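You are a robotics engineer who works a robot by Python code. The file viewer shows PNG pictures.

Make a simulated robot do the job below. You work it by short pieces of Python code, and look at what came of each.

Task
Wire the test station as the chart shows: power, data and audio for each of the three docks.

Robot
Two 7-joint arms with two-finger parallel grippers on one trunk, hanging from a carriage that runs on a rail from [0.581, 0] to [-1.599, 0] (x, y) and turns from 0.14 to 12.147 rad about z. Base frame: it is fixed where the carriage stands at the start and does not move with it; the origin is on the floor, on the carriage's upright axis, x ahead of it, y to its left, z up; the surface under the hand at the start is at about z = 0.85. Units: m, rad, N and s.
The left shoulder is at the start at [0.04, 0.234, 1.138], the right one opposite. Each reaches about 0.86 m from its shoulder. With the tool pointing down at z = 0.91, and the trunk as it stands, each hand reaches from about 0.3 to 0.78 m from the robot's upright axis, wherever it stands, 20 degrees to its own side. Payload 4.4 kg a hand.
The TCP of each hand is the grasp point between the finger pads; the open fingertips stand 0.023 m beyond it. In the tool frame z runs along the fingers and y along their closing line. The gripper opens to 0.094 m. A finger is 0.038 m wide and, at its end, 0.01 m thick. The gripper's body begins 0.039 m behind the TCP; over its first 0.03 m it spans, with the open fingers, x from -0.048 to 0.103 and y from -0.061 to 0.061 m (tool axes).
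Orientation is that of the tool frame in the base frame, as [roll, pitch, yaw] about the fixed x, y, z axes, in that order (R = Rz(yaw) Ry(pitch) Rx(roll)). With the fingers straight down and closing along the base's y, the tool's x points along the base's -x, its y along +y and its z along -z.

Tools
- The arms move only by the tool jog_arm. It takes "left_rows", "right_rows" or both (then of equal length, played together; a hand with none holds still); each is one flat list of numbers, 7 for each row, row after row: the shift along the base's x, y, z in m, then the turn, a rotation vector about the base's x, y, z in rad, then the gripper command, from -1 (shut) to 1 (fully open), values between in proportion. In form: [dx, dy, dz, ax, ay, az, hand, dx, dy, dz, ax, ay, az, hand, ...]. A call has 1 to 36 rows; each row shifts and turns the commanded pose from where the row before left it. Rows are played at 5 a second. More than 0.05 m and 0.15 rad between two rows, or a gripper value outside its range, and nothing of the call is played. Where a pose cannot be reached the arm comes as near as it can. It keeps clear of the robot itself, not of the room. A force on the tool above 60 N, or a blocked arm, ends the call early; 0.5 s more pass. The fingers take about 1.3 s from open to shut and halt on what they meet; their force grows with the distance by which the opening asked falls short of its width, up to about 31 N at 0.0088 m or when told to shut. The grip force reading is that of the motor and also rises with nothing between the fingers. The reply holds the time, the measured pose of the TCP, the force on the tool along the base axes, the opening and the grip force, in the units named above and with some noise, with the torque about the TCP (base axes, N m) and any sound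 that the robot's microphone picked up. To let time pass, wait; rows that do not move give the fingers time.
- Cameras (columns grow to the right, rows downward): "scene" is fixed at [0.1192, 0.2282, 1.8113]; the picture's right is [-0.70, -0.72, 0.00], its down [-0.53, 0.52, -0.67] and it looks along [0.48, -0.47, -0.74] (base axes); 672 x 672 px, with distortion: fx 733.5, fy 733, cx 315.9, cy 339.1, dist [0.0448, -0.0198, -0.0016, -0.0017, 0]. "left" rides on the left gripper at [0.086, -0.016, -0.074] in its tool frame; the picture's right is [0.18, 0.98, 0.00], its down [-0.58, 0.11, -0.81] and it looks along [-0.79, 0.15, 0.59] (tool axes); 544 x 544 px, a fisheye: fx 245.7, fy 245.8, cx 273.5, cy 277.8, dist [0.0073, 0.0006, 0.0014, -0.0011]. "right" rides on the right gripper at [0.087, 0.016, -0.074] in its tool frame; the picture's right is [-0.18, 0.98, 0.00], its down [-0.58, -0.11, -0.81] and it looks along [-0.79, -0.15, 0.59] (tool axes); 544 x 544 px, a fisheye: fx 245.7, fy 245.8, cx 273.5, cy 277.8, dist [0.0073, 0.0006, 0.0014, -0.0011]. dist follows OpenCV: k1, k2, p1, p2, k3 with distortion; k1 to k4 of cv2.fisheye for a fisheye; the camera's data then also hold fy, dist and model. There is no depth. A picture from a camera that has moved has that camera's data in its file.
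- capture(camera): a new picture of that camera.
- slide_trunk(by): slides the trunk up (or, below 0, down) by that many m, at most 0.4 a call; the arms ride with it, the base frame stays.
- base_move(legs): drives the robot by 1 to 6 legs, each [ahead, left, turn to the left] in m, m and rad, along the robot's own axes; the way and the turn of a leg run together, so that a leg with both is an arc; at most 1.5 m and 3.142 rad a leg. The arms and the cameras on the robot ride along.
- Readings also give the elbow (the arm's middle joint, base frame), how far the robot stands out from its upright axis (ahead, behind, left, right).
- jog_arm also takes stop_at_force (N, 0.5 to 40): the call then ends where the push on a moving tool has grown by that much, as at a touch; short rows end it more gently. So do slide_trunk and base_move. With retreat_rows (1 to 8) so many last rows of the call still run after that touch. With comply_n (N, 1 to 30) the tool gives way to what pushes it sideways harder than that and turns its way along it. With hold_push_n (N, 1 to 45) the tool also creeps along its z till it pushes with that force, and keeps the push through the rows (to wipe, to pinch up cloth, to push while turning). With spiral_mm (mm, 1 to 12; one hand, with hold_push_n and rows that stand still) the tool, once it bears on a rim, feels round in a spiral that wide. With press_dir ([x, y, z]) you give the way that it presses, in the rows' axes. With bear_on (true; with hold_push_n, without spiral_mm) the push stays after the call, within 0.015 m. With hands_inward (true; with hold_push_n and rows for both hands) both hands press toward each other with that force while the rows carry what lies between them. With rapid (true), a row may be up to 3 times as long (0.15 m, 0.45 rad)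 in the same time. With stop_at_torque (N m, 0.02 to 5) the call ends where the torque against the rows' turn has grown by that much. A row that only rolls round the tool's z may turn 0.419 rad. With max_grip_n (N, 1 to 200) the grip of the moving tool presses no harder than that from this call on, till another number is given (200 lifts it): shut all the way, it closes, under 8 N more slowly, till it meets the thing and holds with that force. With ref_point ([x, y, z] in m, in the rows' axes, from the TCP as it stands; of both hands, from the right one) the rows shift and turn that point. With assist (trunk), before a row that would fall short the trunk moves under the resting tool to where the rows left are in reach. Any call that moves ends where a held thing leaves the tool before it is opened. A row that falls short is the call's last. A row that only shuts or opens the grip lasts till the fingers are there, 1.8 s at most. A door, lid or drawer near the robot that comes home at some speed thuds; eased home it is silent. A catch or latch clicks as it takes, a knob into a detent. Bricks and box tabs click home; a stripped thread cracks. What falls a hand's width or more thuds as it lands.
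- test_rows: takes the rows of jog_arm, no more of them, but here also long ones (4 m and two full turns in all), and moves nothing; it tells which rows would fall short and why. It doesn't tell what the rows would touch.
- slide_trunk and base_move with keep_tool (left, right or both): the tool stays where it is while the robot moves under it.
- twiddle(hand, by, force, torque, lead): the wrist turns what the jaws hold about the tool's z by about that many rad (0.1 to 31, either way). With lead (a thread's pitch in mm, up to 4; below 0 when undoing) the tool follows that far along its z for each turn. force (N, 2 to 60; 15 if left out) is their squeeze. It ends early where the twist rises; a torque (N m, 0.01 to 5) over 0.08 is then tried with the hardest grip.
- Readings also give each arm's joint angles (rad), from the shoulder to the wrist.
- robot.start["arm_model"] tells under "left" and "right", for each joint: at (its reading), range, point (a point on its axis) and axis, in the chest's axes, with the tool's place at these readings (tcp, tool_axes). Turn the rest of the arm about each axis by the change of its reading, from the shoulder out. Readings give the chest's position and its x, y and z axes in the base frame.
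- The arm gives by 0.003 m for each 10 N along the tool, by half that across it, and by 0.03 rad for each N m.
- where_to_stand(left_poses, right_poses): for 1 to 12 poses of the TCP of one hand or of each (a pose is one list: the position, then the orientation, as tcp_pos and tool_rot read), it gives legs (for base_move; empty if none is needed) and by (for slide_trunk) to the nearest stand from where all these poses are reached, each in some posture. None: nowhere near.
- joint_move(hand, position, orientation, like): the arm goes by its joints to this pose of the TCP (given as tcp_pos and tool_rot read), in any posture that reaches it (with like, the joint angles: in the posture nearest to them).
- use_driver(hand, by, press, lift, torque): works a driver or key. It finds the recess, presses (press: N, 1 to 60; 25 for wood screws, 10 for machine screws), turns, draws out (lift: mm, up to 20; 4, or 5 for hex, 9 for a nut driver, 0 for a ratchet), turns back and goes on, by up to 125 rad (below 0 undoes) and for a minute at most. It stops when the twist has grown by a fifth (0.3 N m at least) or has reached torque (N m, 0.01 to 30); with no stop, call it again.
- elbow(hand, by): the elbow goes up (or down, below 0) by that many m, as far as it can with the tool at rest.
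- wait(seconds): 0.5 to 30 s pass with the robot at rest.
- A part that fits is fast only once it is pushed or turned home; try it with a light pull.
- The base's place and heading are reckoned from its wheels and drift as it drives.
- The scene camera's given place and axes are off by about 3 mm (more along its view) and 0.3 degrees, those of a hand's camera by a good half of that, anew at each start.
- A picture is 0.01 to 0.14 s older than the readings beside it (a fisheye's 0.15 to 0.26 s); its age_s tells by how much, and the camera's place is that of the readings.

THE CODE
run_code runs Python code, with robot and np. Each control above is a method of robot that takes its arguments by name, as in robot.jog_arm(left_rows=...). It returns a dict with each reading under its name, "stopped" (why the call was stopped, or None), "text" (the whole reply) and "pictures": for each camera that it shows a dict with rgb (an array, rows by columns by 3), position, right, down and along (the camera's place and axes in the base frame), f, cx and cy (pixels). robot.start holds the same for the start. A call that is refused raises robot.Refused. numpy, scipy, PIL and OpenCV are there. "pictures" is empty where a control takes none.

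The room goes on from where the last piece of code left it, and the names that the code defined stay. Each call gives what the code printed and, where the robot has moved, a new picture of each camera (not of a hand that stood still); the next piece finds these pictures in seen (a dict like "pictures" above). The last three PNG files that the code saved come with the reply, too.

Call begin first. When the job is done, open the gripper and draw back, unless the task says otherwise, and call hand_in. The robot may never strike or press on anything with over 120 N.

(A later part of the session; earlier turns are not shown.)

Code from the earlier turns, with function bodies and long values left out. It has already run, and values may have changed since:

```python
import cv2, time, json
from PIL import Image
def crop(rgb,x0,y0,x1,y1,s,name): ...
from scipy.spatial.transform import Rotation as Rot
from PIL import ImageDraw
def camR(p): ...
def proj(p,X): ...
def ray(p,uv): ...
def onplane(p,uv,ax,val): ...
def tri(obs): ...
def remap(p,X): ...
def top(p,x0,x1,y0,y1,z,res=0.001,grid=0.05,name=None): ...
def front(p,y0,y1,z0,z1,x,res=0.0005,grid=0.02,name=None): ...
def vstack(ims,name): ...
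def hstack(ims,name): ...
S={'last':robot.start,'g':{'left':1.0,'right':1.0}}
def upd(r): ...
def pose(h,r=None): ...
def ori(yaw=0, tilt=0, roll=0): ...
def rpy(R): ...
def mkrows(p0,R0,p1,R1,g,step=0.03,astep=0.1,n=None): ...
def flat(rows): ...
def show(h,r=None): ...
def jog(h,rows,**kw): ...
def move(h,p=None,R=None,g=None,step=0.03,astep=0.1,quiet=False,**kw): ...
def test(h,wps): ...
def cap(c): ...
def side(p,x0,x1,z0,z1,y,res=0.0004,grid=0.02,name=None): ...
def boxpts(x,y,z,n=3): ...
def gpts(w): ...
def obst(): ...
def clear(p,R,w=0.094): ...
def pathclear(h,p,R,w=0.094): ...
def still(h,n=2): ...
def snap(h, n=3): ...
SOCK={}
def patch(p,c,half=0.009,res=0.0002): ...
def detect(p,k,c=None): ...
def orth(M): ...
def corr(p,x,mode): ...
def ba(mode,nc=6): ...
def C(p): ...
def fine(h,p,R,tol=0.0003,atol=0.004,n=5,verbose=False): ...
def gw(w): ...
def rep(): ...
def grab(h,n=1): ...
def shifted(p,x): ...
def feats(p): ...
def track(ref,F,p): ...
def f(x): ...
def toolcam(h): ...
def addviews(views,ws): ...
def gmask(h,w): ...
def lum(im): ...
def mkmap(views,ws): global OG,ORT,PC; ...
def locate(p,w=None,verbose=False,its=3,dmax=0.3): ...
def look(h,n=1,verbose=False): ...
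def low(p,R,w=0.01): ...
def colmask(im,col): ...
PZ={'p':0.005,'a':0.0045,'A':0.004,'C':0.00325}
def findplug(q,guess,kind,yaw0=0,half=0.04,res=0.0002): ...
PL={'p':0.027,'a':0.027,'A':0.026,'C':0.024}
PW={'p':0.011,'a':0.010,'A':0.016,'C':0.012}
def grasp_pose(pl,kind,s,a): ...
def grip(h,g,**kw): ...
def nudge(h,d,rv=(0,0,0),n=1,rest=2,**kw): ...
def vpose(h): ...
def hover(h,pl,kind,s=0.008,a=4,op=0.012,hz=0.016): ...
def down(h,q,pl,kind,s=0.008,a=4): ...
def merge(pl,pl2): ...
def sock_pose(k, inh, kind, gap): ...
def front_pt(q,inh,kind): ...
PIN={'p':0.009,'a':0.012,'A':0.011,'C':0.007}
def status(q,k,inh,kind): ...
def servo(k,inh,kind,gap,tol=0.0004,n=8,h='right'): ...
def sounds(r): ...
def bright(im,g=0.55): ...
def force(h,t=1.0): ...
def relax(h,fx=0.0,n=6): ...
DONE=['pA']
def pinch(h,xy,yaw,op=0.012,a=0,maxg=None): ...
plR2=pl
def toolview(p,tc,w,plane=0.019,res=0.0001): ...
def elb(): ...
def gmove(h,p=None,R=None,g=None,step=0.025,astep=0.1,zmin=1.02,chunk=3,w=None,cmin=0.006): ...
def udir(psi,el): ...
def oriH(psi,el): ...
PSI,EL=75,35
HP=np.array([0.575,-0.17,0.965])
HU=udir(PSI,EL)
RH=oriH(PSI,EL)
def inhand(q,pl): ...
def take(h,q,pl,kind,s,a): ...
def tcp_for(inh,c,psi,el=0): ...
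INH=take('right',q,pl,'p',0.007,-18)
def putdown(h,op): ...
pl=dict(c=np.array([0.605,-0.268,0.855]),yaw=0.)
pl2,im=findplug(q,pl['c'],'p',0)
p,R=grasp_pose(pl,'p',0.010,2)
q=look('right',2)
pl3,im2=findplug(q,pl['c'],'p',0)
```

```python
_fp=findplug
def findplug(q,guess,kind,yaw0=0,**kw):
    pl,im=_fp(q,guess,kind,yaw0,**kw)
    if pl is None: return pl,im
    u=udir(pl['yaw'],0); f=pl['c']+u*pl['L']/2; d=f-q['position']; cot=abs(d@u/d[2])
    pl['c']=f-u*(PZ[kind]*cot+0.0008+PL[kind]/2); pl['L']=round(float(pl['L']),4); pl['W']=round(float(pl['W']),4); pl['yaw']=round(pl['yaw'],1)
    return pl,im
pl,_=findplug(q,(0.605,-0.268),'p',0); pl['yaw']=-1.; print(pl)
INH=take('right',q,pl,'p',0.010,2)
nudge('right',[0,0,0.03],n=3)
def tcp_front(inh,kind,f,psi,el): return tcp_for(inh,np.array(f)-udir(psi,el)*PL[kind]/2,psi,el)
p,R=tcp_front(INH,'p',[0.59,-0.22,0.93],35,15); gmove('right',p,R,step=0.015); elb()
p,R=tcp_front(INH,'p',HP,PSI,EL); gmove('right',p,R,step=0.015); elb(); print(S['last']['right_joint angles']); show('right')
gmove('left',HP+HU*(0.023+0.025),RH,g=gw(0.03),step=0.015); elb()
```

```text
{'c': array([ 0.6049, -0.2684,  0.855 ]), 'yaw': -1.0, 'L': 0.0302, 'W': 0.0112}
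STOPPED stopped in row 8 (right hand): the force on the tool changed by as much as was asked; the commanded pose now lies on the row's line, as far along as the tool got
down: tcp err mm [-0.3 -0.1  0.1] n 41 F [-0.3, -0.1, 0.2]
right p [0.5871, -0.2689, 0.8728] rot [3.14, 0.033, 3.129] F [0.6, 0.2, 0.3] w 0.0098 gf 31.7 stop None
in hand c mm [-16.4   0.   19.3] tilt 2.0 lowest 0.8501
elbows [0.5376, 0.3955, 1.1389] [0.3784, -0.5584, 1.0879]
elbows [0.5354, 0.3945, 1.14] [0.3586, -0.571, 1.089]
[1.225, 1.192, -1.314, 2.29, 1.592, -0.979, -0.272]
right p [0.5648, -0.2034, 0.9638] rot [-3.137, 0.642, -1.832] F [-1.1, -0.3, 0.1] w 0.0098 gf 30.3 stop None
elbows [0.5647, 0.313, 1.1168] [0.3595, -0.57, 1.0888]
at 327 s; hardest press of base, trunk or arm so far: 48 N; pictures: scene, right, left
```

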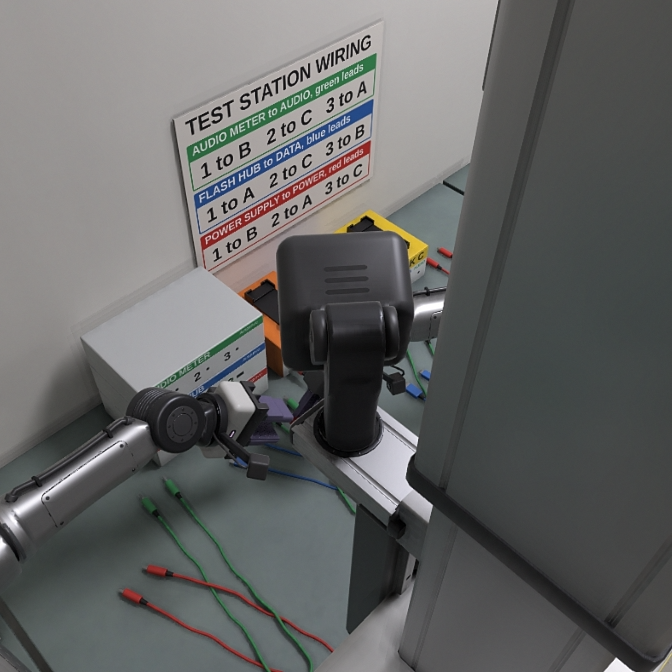

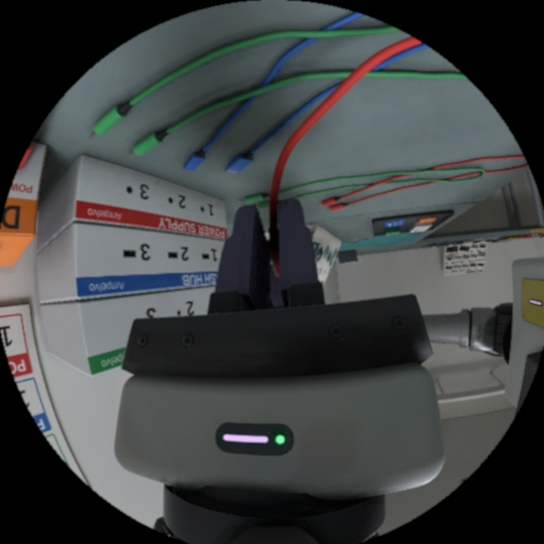

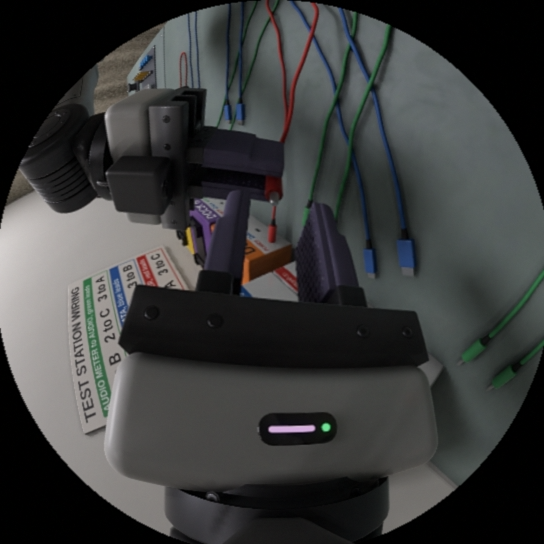

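```python
def virt(p,target,up,half=0.03,n_=600):
    # an undistorted close-up towards target
    d=np.array(target)-p['position']; D=np.linalg.norm(d); d=d/D; r=np.cross(d,up); r/=np.linalg.norm(r); dn=np.cross(d,r)
    g=np.linspace(-half,half,n_); X=np.array(target)+g[None,:,None]*r+g[:,None,None]*dn
    im=bright(remap(p,X),0.7)
    def px(P):
        v=np.asarray(P)-p['position']; v=v*(D/(v@d))[...,None]
        return np.stack([(v@r+half)/(2*half)*(n_-1),(v@dn+half)/(2*half)*(n_-1)],-1)
    return im,px
PIN.update(p=0.008); PR={'p':(0.005,0.00275),'a':(0.005,0.00175)}; PB={'A':((.008,.004),(.006,.00225)),'C':((.006,.00325),(.0042,.0013))}
def plug_lines(f,u,side_,kind):
    v=np.cross(u,side_); L=[]
    if kind in PR:
        t=np.linspace(0,2*np.pi,25); ring=lambda c,r:c+r*(np.cos(t)[:,None]*side_+np.sin(t)[:,None]*v)
        L=[ring(f,PR[kind][0]),ring(f-u*PL[kind],PR[kind][0]),ring(f+u*PIN[kind],PR[kind][1]*.7)]
    else:
        ring=lambda c,r:np.array([c+a*r[0]*side_+b*r[1]*v for a,b in[(1,1),(1,-1),(-1,-1),(-1,1),(1,1)]])
        L=[ring(f,PB[kind][0]),ring(f-u*PL[kind],PB[kind][0]),ring(f+u*PIN[kind],PB[kind][1])]
    return L
def pad_lines(p,R,w):
    return [np.array([[x,sg*y,z] for x,z in[(-.019,0),(-.019,.023),(.019,.023),(.019,0)]])@R.T+p for sg in(1,-1) for y in (w/2,)]
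def draw(im,px,lines,col):
    d=ImageDraw.Draw(im)
    for l in lines: d.line([tuple(a) for a in px(l)],fill=col)
def both():
    upd(robot.wait(seconds=0.5)); ql=C(grab('left',2)); p=grab('right',2); p['w']=S['last']['right_width']; q=C(p); return ql,q
def overlay(ql,q,inh,kind):
    f,u=front_pt(q,inh,kind); im,px=virt(ql,f,-ql['R'][:,1] if abs(ql['R'][2,1])>.5 else np.array([0,0,1.])); raw=im.copy()
    draw(im,px,plug_lines(f,u,q['R'][:,1],kind),'yellow'); draw(im,px,pad_lines(q['tcp'],q['R'],S['last']['right_width']),'cyan'); draw(im,px,pad_lines(ql['tcp'],ql['R'],S['last']['left_width']),'lime')
    print('plug front in left tool mm',np.round(ql['R'].T@(f-ql['tcp'])*1000,1),'axis',np.round(ql['R'].T@u,3)); return raw,im
ql,q=both(); hstack(overlay(ql,q,INH,'p'),'a.png')
```

```text
plug front in left tool mm [ 0.1 -0.1 46.6] axis [ 0.     0.004 -1.   ]
at 327 s; hardest press of base, trunk or arm so far: 48 N; pictures: scene, a.png
```

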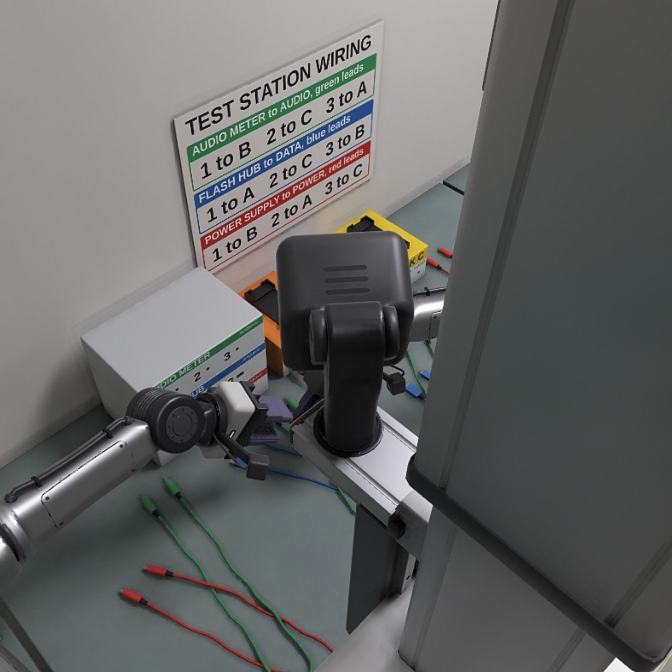

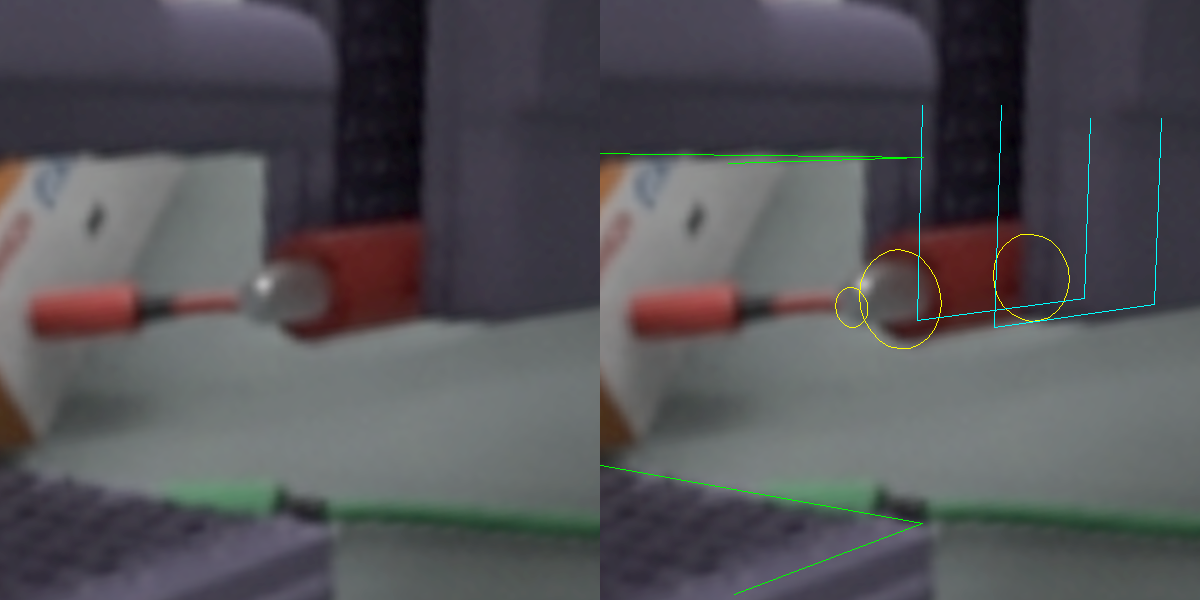

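```python
grip('left',gw(0.022))
d=RH@np.array([0,-0.0013,0.0315])
r=nudge('left',d,n=12,rest=1,stop_at_force=3); print(sounds(r))
ql,q=both(); hstack(overlay(ql,q,INH,'p'),'a.png'); show('left'); show('right')
```

```text
['hardest press of base, trunk or arm so far: 48 N', 'stops so far: 1']
plug front in left tool mm [-0.4  2.3 14.3] axis [ 0.     0.004 -1.   ]
left p [0.5773, -0.1586, 0.975] rot [-2.182, -0.002, 2.881] F [0.4, 0.7, 0.8] w 0.0218 gf 0.1 stop None
right p [0.5658, -0.2029, 0.9631] rot [-3.137, 0.642, -1.832] F [-0.5, 0.3, -0.5] w 0.0098 gf 31.0 stop None
at 332 s; hardest press of base, trunk or arm so far: 48 N; pictures: scene, left, a.png
```

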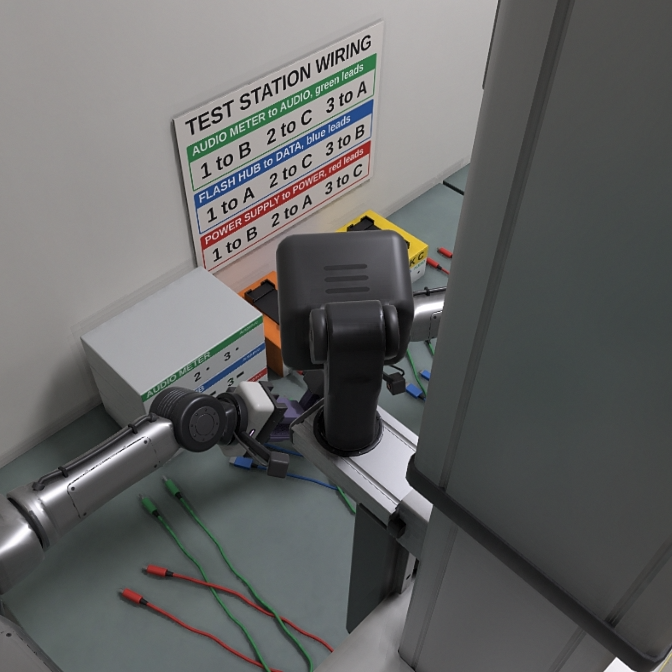

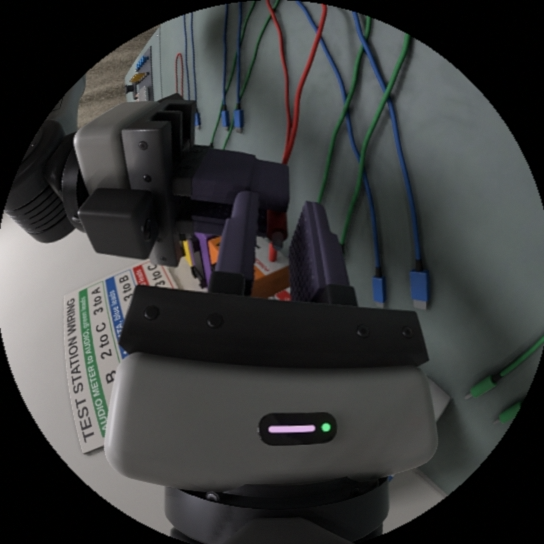

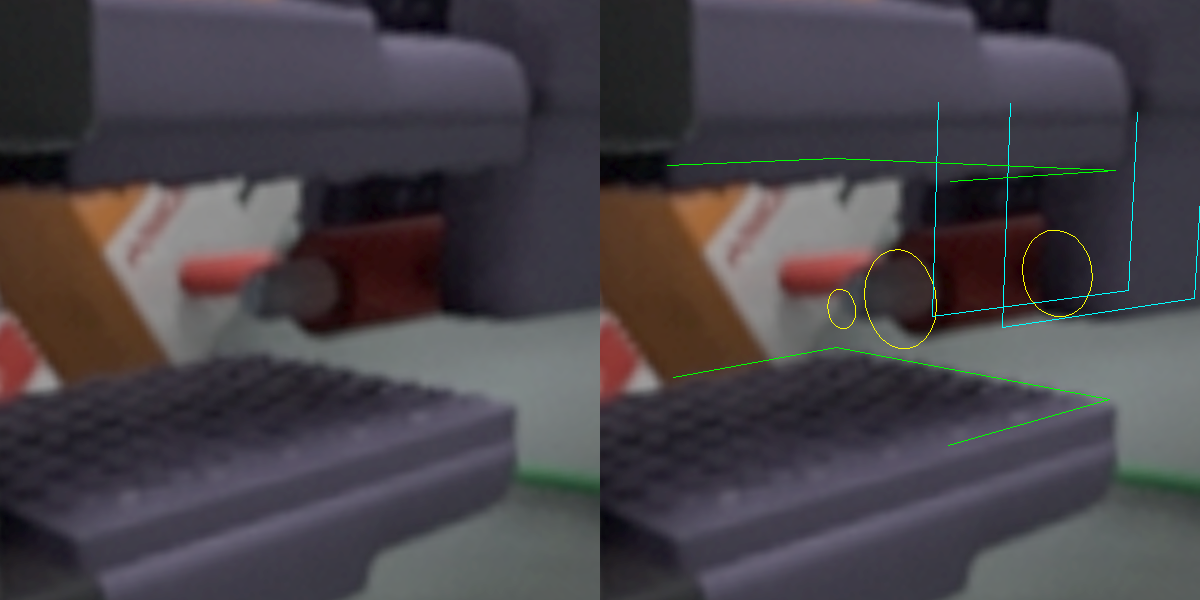

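```python
def inh_of(kind,a,s,up):
    ar=np.radians(a); u=np.array([-np.cos(ar),0,np.sin(ar)]); upv=np.array([-np.sin(ar),0,-np.cos(ar)])
    return dict(c=np.array([-0.019,0,0.023])+u*(s-PL[kind]/2)+upv*up,u=u)
def retilt(inh,new,steps=6):
    # commanded change of the right hand so that the fixed plug lands at 'new'
    p0,R0=pose('right'); a0=np.arctan2(inh['u'][2],-inh['u'][0]); a1=np.arctan2(new['u'][2],-new['u'][0])
    R1=R0@Rot.from_rotvec([0,-(a1-a0),0]).as_matrix(); assert np.allclose(R1@new['u'],R0@inh['u'],atol=1e-6)
    p1=p0+R0@inh['c']-R1@new['c']
    return jog('right',mkrows(p0,R0,p1,R1,S['g']['right'],n=steps)+[[0]*6+[S['g']['right']]]*2)
grip('left',-1); show('left'); show('right')
grip('right',gw(0.022)); show('left')
NEW=inh_of('p',21,0.0105,0.0005)
retilt(INH,NEW); show('right'); elb()
ql,q=both(); a,b=overlay(ql,q,NEW,'p')
f,u=front_pt(q,NEW,'p'); im,px=virt(q,f-u*0.013,q['R']@[0,0,-1.],0.02); draw(im,px,plug_lines(f,u,q['R'][:,1],'p'),'yellow')
hstack([b,im],'a.png')
```

```text
left p [0.5773, -0.1583, 0.9747] rot [-2.184, -0.001, 2.882] F [1.4, 0.4, 0.4] w 0.0096 gf 30.8 stop None
right p [0.5657, -0.2035, 0.9631] rot [-3.137, 0.645, -1.833] F [-0.2, -1.1, 1.4] w 0.0098 gf 31.4 stop None
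left p [0.5772, -0.1585, 0.975] rot [-2.181, 0.0, 2.882] F [0.4, -0.6, 1.0] w 0.0096 gf 31.0 stop None
right p [0.5668, -0.2055, 0.9571] rot [-3.136, 0.97, -1.828] F [-0.3, -0.2, 0.3] w 0.0215 gf 0.0 stop None
elbows [0.5691, 0.2929, 1.1115] [0.3215, -0.5828, 1.0791]
plug front in left tool mm [-2.   1.6 13.4] axis [-0.001  0.008 -1.   ]
at 338 s; hardest press of base, trunk or arm so far: 48 N; pictures: scene, right, left, a.png
```

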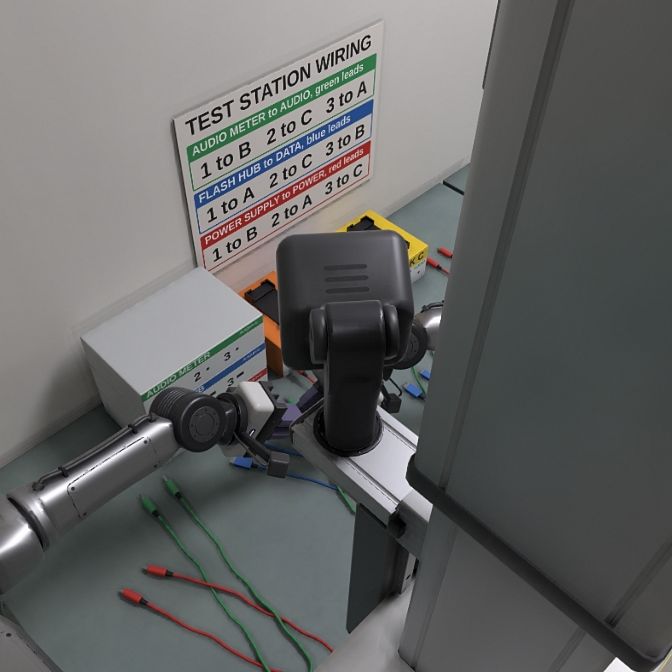

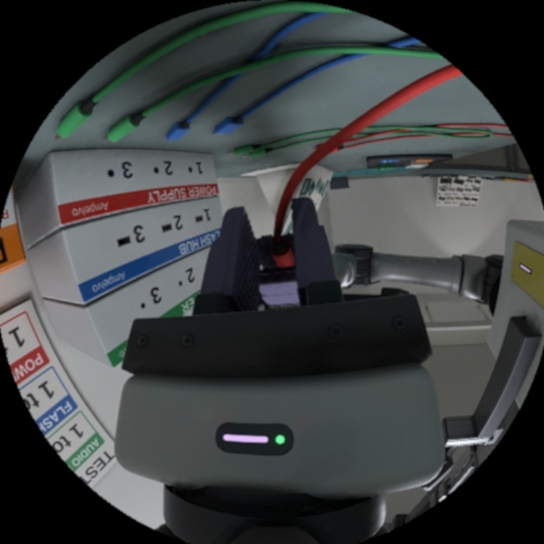

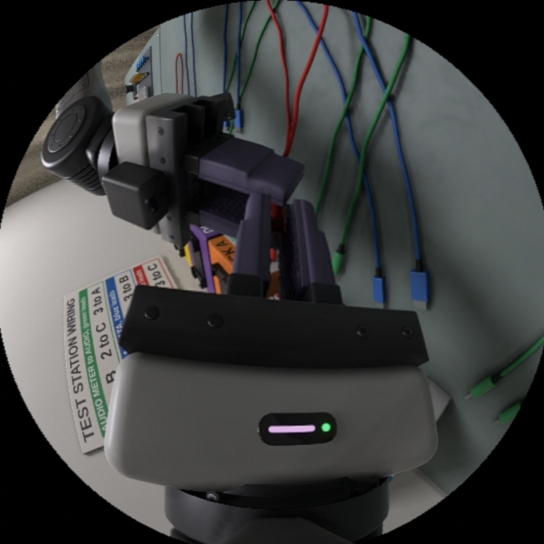

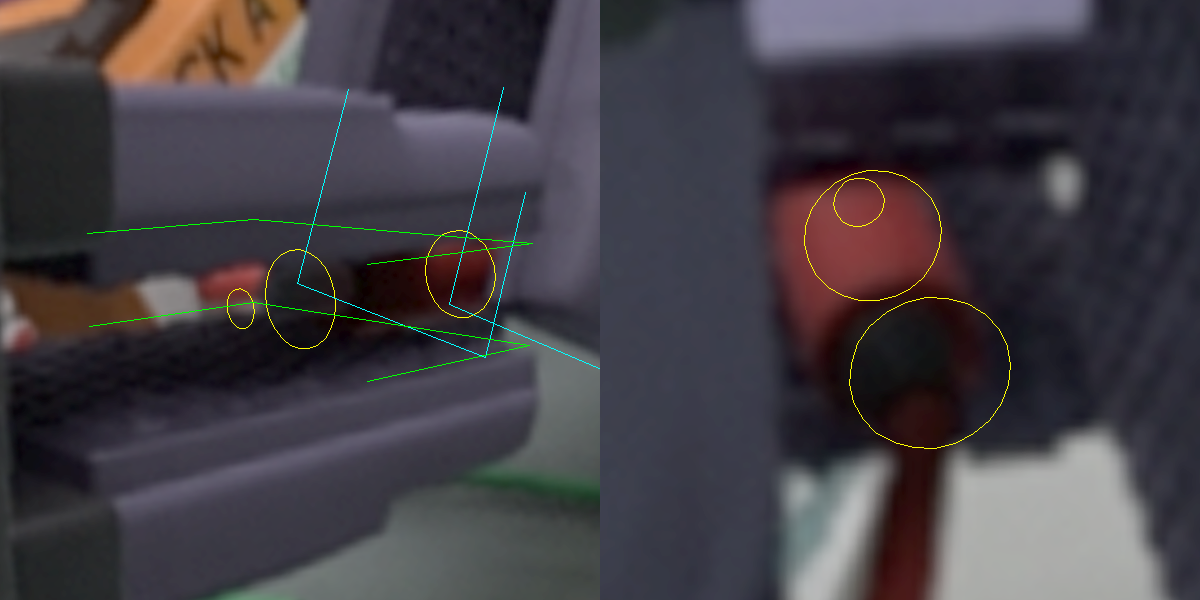

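```python
p0,R0=pose('right'); nudge('right',R0@np.array([0,0.0018,0]))
grip('right',-1); show('right'); show('left')
grip('left',gw(0.03)); show('right')
ql,q=both(); a,b=overlay(ql,q,NEW,'p')
nudge('left',HU*0.025,n=4)
ql,q=both(); c,d=overlay(ql,q,NEW,'p'); hstack([b,d],'a.png')
```

```text
right p [0.5632, -0.205, 0.9551] rot [-3.136, 0.969, -1.83] F [1.4, 0.3, -0.8] w 0.0095 gf 30.9 stop None
left p [0.577, -0.1585, 0.975] rot [-2.181, -0.002, 2.882] F [-1.5, -0.1, 0.0] w 0.0096 gf 31.2 stop None
right p [0.563, -0.2048, 0.955] rot [-3.137, 0.969, -1.83] F [-0.3, -0.1, -0.1] w 0.0095 gf 30.8 stop None
plug front in left tool mm [ 1.5  3.1 14.8] axis [-0.     0.008 -1.   ]
plug front in left tool mm [ 2.9  1.3 39.5] axis [-0.     0.008 -1.   ]
at 344 s; hardest press of base, trunk or arm so far: 48 N; pictures: scene, right, left, a.png
```

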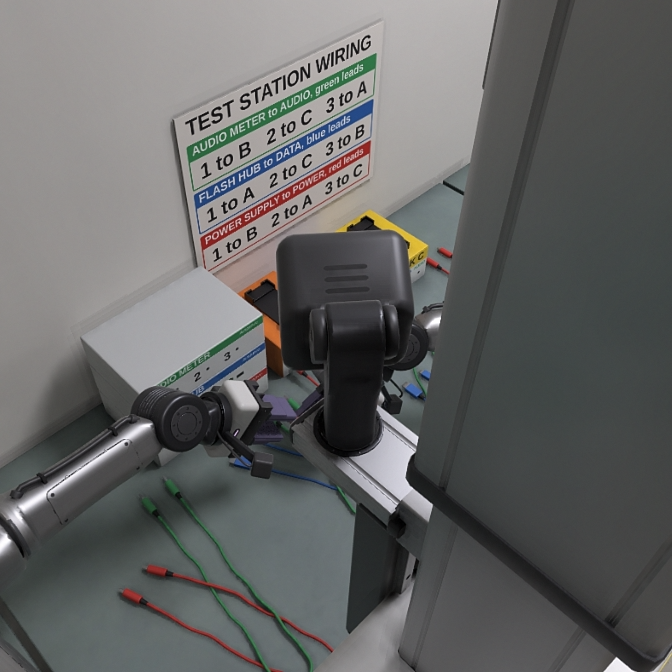

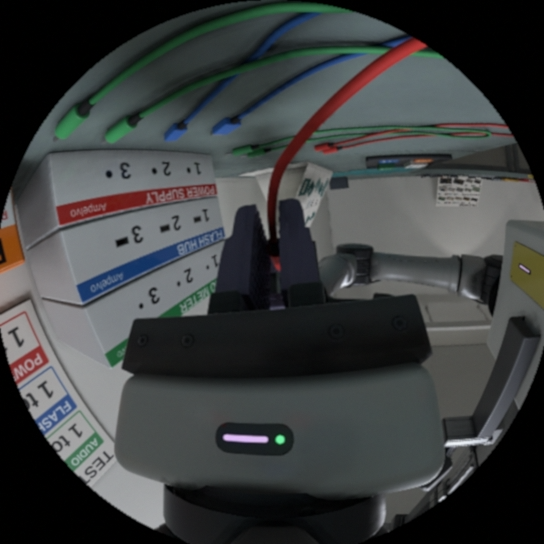

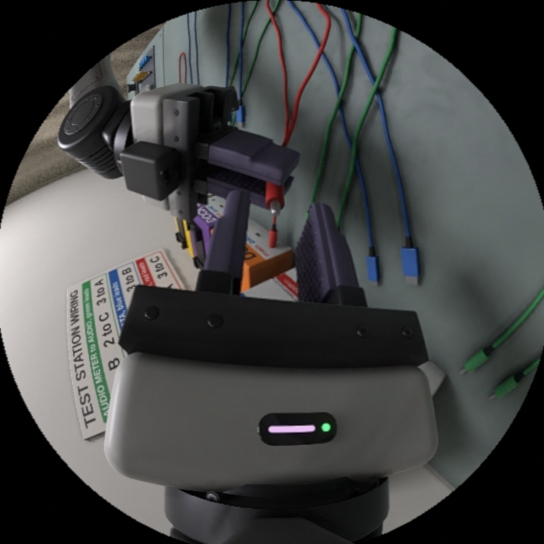

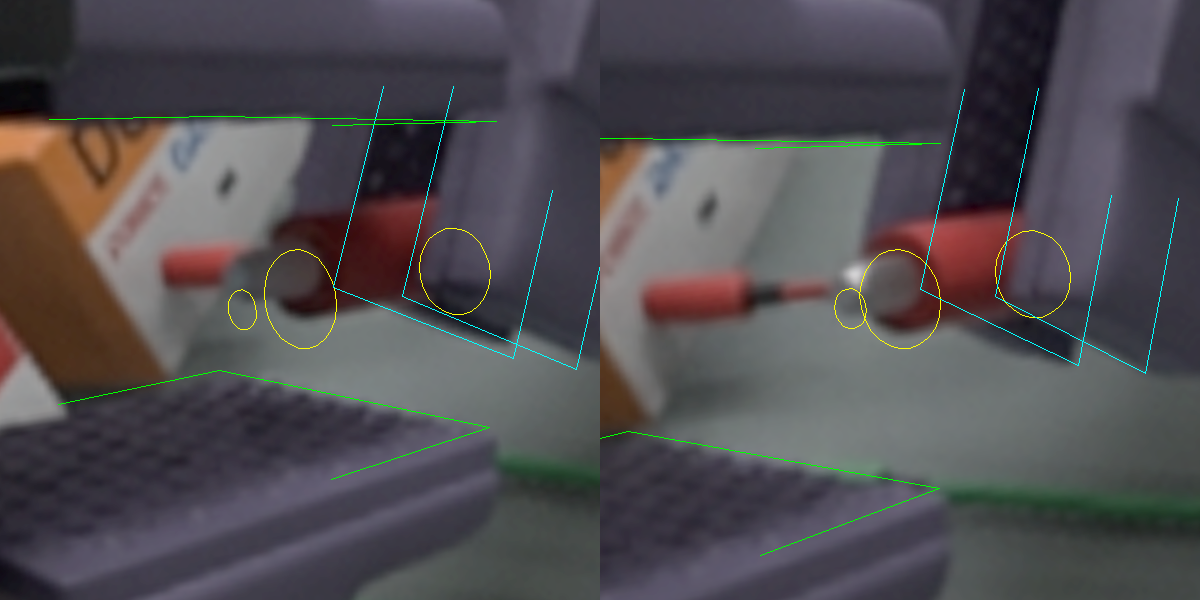

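```python
INH=inh_of('p',21,0.0105,0.0022)
gmove('left',HP+HU*0.13,RH); gmove('left',[0.60,0.03,1.02],ori(-80,35),g=1); elb()
p,R=sock_pose('p2',INH,'p',0.035); print(p,clear(*sock_pose('p2',INH,'p',-0.001),0.02))
gmove('right',p+[-0.01,-0.01,0.035],R,step=0.015); gmove('right',p,R,step=0.01); elb()
gmove('left',[0.635,0.0,0.925],ori(-78,30)); elb()
def sideview(k,inh,kind,half=0.025):
    ql=look('left',3,True); q=look('right',2,True); f,u=front_pt(q,inh,kind)
    im,px=virt(ql,f+[0.004,0,0],np.array([0,0,1.]),half); raw=im.copy()
    draw(im,px,plug_lines(f,u,q['R'][:,1],kind),'yellow'); draw(im,px,pad_lines(q['tcp'],q['R'],S['last']['right_width'])[:1],'cyan')
    c=SOCK[k]; draw(im,px,[np.array([c+[0,0,.004],c-[0,0,.004]]),np.array([c+[0,.006,0],c-[0,.006,0]])],'lime')
    print('status mm',np.round(status(q,k,inh,kind)[0]*1000,1)); return raw,im
q=servo('p2',INH,'p',0.016,tol=0.001,n=3)
hstack(sideview('p2',INH,'p'),'a.png')
```

```text
elbows [0.5125, 0.4383, 1.1709] [0.3195, -0.5838, 1.0787]
[ 0.6384 -0.1294  0.8865] [(0.0061, 'box', 'rack'), (0.0082, 'finger', 'table'), (0.0095, 'finger', 'rack')]
elbow raised 1.0192 1.0993
elbows [0.5129, 0.4392, 1.1695] [0.5059, -0.446, 1.0924]
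elbows [0.5392, 0.395, 1.1244] [0.506, -0.4415, 1.0925]
  servo gap/dy/dz mm [34.52 -1.33  0.42] rot mrad [2. 5. 2.] n 25
  servo gap/dy/dz mm [16.69  0.39 -0.2 ] rot mrad [1. 5. 3.] n 35
locate n 18 med px 0.08 tcp shift mm [-0.4  0.5 -0.2] rot mrad [-7.6  2.1  4.5]
locate n 35 med px 0.04 tcp shift mm [-0.5  1.6 -0.1] rot mrad [ 0.9 -2.9  0.8]
status mm [16.7  0.3 -0.2]
at 365 s; hardest press of base, trunk or arm so far: 48 N; pictures: scene, right, left, a.png
```

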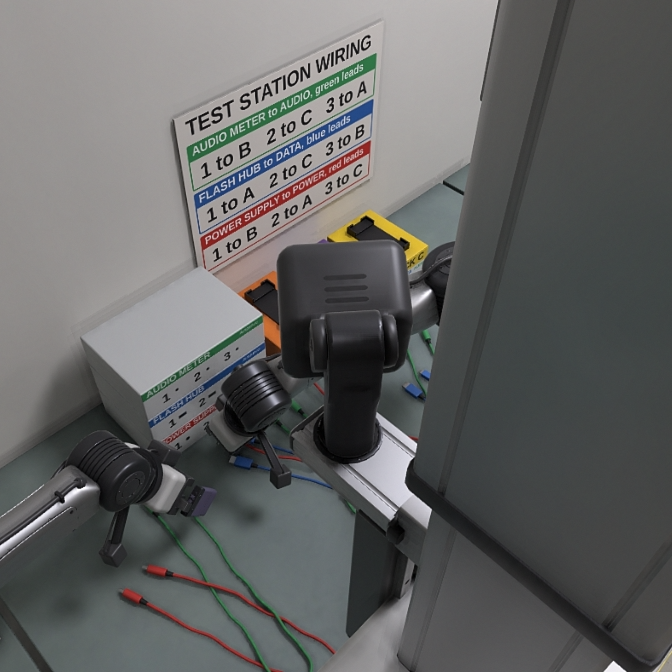

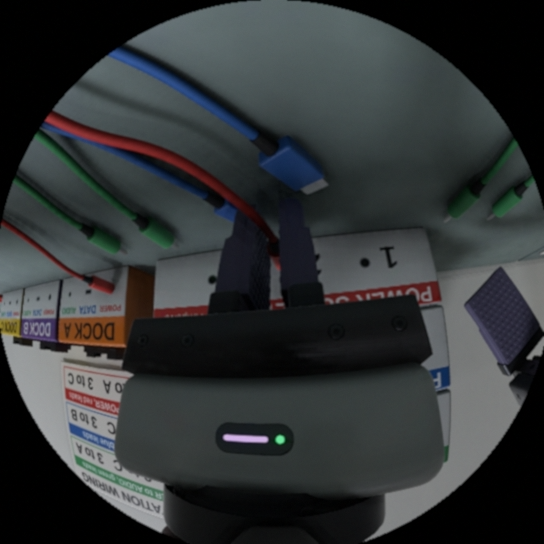

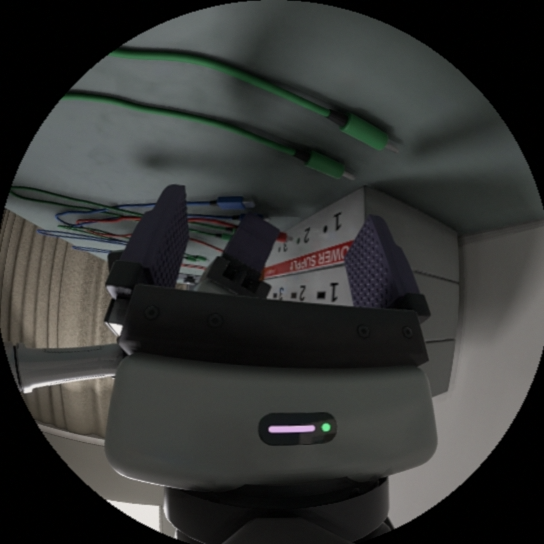

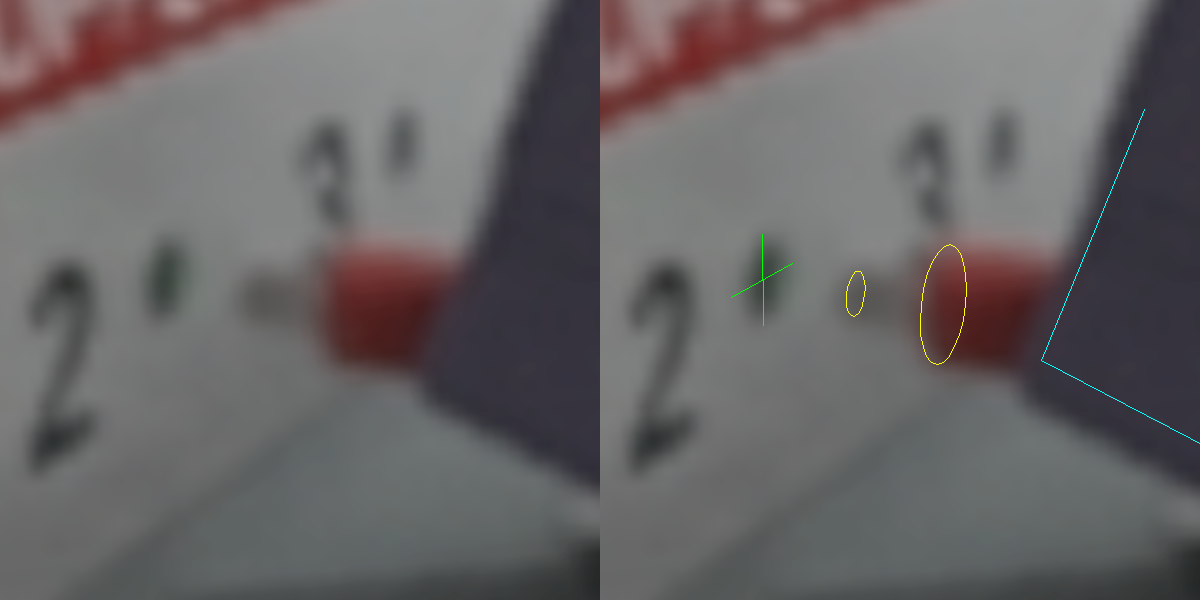

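```python
def heard(r): return [l for l in r['text'].split('\n') if l.startswith('heard')]
def st(k,inh,kind,tag=''):
    q=look('right'); e,u=status(q,k,inh,kind); print(tag,'gap/dy/dz',np.round(e*1000,1),'F',S['last']['right_contact_force'],'n',q.get('n')); return e
def enter(k,inh,kind,stop=6):
    servo(k,inh,kind,PIN[kind]+0.002,tol=0.00045,n=7)
    r=jog('right',[[0.001,0,0,0,0,0,-1]]*int(PIN[kind]*1000+5),stop_at_force=stop); print(heard(r))
    return st(k,inh,kind,'entered'),heard(r)
def ease(h,n=3):
    for i in range(n):
        F,T=force(h,0.6)
        if max(abs(F[1:]))<1.8: break
        nudge(h,[0,F[1]*0.00015,F[2]*0.00015],rest=1)
def home(k,inh,kind,fs=(18,24)):
    hs=[]
    for f_ in fs:
        ease('right')
        r=jog('right',[[0,0,0,0,0,0,-1]]*12,hold_push_n=f_,press_dir=[1,0,0]); hs+=heard(r); print(f_,heard(r)); e=st(k,inh,kind,'pressed')
        if any('snap' in x or 'click' in x for x in hs): break
    return e,hs
def relax(h,fx=0.0,n=8):
    for i in range(n):
        F,T=force(h,0.6); e=F-np.array([fx,0,0])
        if abs(e[0])<1.2 and max(abs(e[1:]))<2.0: break
        nudge(h,np.clip(e*np.array([0.00022,0.00013,0.00013]),-0.0025,0.0025),rest=1)
    return F
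INH=inh_of('p',21,0.0105,0.0019)
e,hs=enter('p2',INH,'p')
if e[0]<0.006: e,hs=home('p2',INH,'p')
```

```text
servo gap/dy/dz mm [16.68  0.35 -0.49] rot mrad [2. 5. 3.] n 35
  servo gap/dy/dz mm [ 9.5  -0.11 -0.13] rot mrad [1. 5. 1.] n 37
STOPPED stopped in row 6 (right hand): the force on the tool changed by as much as was asked; the commanded pose now lies on the row's line, as far along as the tool got
[]
entered gap/dy/dz [ 6.6 -0.  -0.1] F [-2.1, -2.9, 0.1] n 38
at 372 s; hardest press of base, trunk or arm so far: 48 N; pictures: scene, right
```

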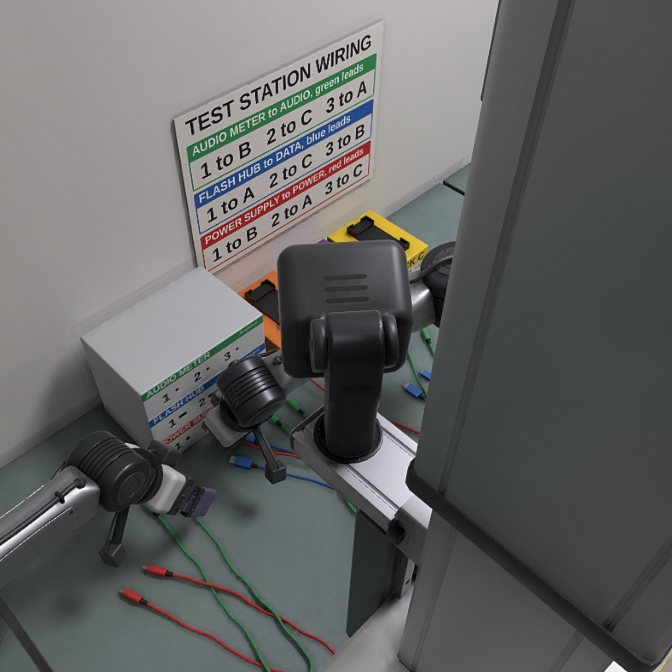

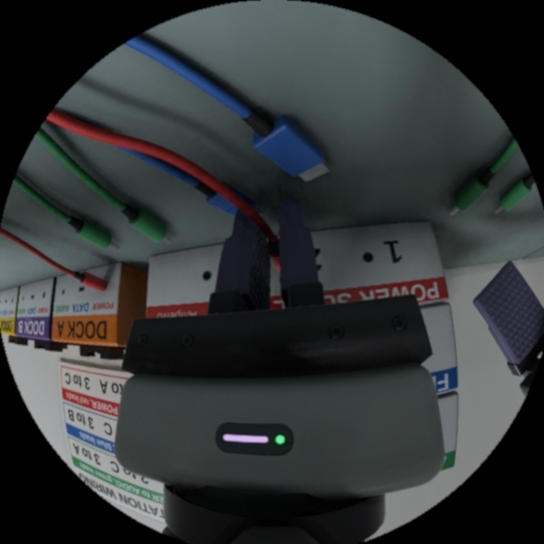

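```python
e,hs=home('p2',INH,'p',fs=(10,18,24)); print(force('right'))
hstack(sideview('p2',INH,'p'),'a.png')
```

```text
10 []
pressed gap/dy/dz [ 4.5  0.1 -0.2] F [-8.1, -0.9, 1.9] n 40
18 ['heard: snap']
pressed gap/dy/dz [-0.1  0.1 -0.2] F [-18.4, -0.8, 5.1] n 41
(array([-19.5,  -2.5,   5.7]), array([-0.01,  0.13, -0.07]))
locate n 13 med px 0.12 tcp shift mm [0.2 0.4 1.1] rot mrad [-6.2  4.4  2.1]
locate n 41 med px 0.05 tcp shift mm [-0.4  0.8 -1.3] rot mrad [ 1.1 -0.7  2.3]
status mm [-0.1  0.1 -0.2]
at 386 s; hardest press of base, trunk or arm so far: 48 N; pictures: scene, right, left, a.png
```

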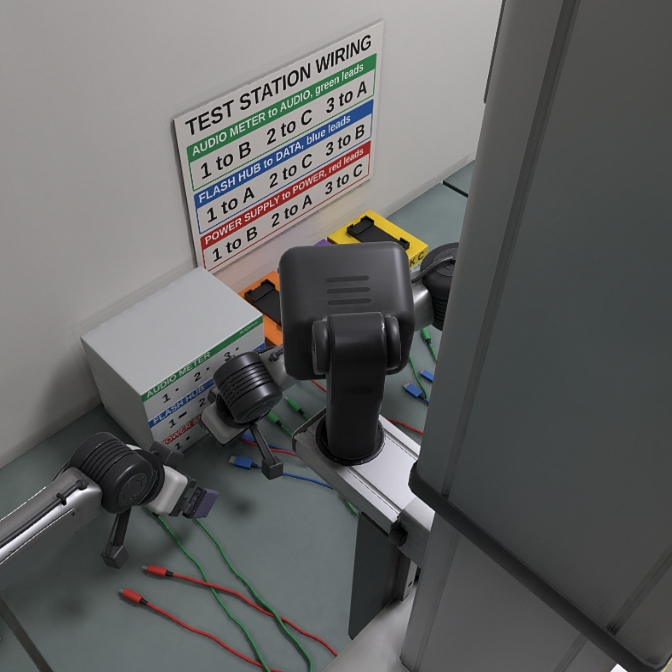

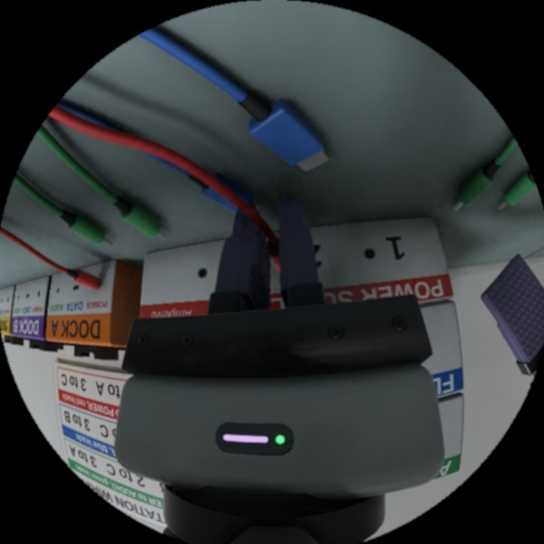

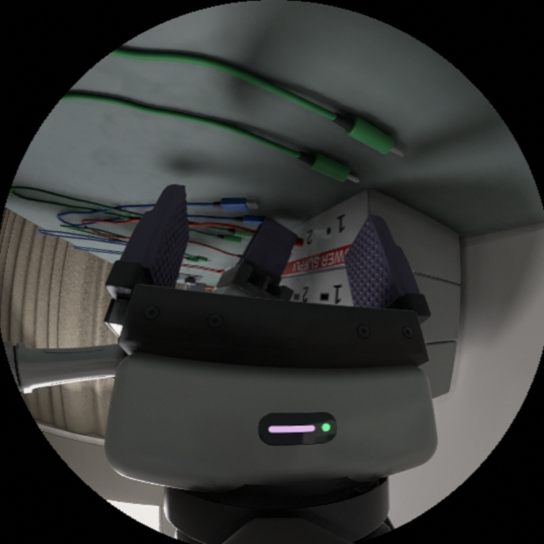

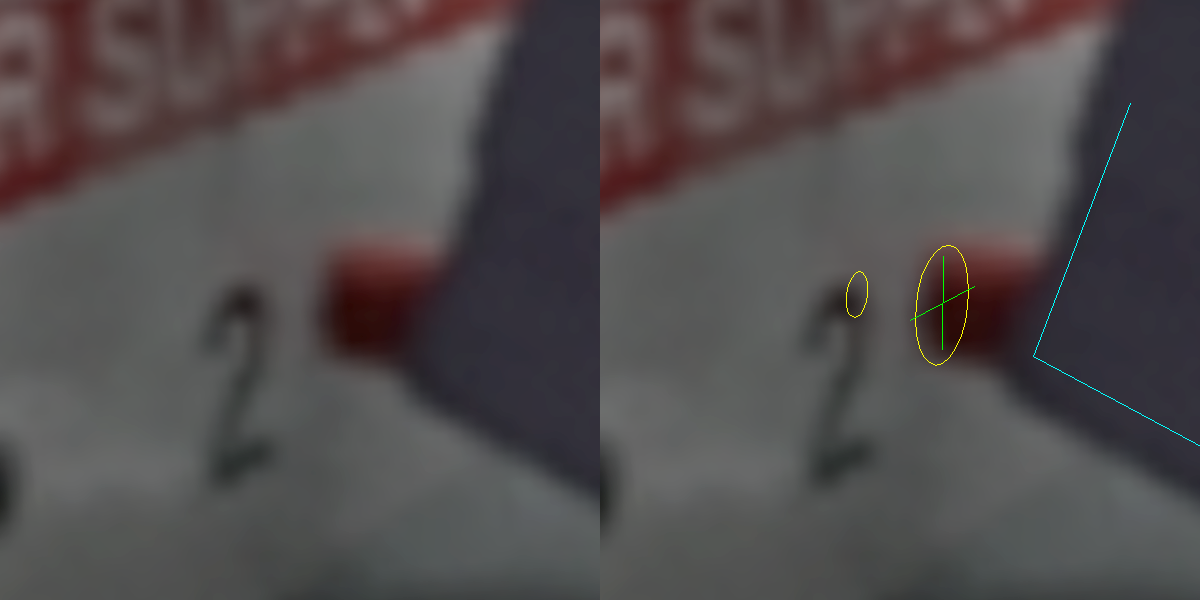

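```python
def finish(k,inh,kind,op=None):
    relax('right'); e0=st(k,inh,kind,'unloaded'); F=relax('right',3.0); e1=st(k,inh,kind,'pulled'); relax('right')
    assert e1[0]-e0[0]<0.0007,'came out'
    r=grip('right',gw(op or PW[kind]+0.009)); print(heard(r))
    nudge('right',[-0.005,0,0.022],n=4,rest=0); nudge('right',[-0.035,0,0.02],n=3,rest=0); DONE.append(k); print(DONE)
finish('p2',INH,'p')
gmove('left',[0.58,0.12,1.03],ori(-40,10))
def survey(ps,name='a.png',x0=0.25,x1=0.73,y0=-0.78,y1=0.2,res=0.0007):
    xs=np.arange(x1,x0,-res); ys=np.arange(y1,y0,-res); X=np.stack(np.broadcast_arrays(xs[:,None],ys[None,:],0.853),-1)
    best=np.zeros(X.shape[:2]); out=np.zeros(X.shape,np.uint8)
    for p in ps:
        uv=proj(p,X).astype(np.float32); m=cv2.remap(gmask(p['cam'],p['w']),uv[...,0],uv[...,1],cv2.INTER_NEAREST)>0
        d=X-p['position']; D=np.linalg.norm(d,axis=-1); wt=m*(-d[...,2]/D)/D**2
        im=cv2.remap(p['rgb'],uv[...,0],uv[...,1],cv2.INTER_CUBIC); s_=wt>best; out[s_]=im[s_]; best=np.maximum(best,wt)
    im=bright(out,0.8); d=ImageDraw.Draw(im)
    for x in np.arange(np.ceil(x0/.05)*.05,x1,.05):
        r=(x1-x)/res; d.text((2,r-5),'%.2f'%x,fill='yellow')
        for y in np.arange(np.ceil(y0/.05)*.05,y1,.05): c=(y1-y)/res; d.line([(c-2,r),(c+2,r)],fill='yellow'); d.line([(c,r-2),(c,r+2)],fill='yellow')
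    for y in np.arange(np.ceil(y0/.05)*.05,y1,.05): d.text(((y1-y)/res-14,2),'%.2f'%y,fill='yellow')
    im.save(name); return im
def shot(h,n=2):
    upd(robot.wait(seconds=0.5)); p=grab(h,n); p['w']=S['last'][h+'_width']; return C(p)
def scan(ys=(-0.05,-0.3,-0.55),xs=(0.60,0.50)):
    ps=[]; seq=[]
    for i,y in enumerate(ys): seq+=[(x,y) for x in (xs if i%2==0 else xs[::-1])]
    for x,y in seq:
        gmove('right',[x,y,0.985],ori(0,-8 if x>0.55 else -15),g=1,step=0.04,chunk=6); ps.append(shot('right',1))
    return ps
SV=scan(); survey(SV); elb()
```

```text
unloaded gap/dy/dz [ 0.  -0.   0.5] F [0.7, 1.1, -2.2] n 40
pulled gap/dy/dz [ 0.  -0.   1.1] F [2.0, 1.9, -0.5] n 42
[]
['pA', 'p2']
elbows [0.4872, 0.4554, 1.2213] [0.2218, -0.61, 1.1403]
at 421 s; hardest press of base, trunk or arm so far: 48 N; pictures: scene, right, left, a.png
```

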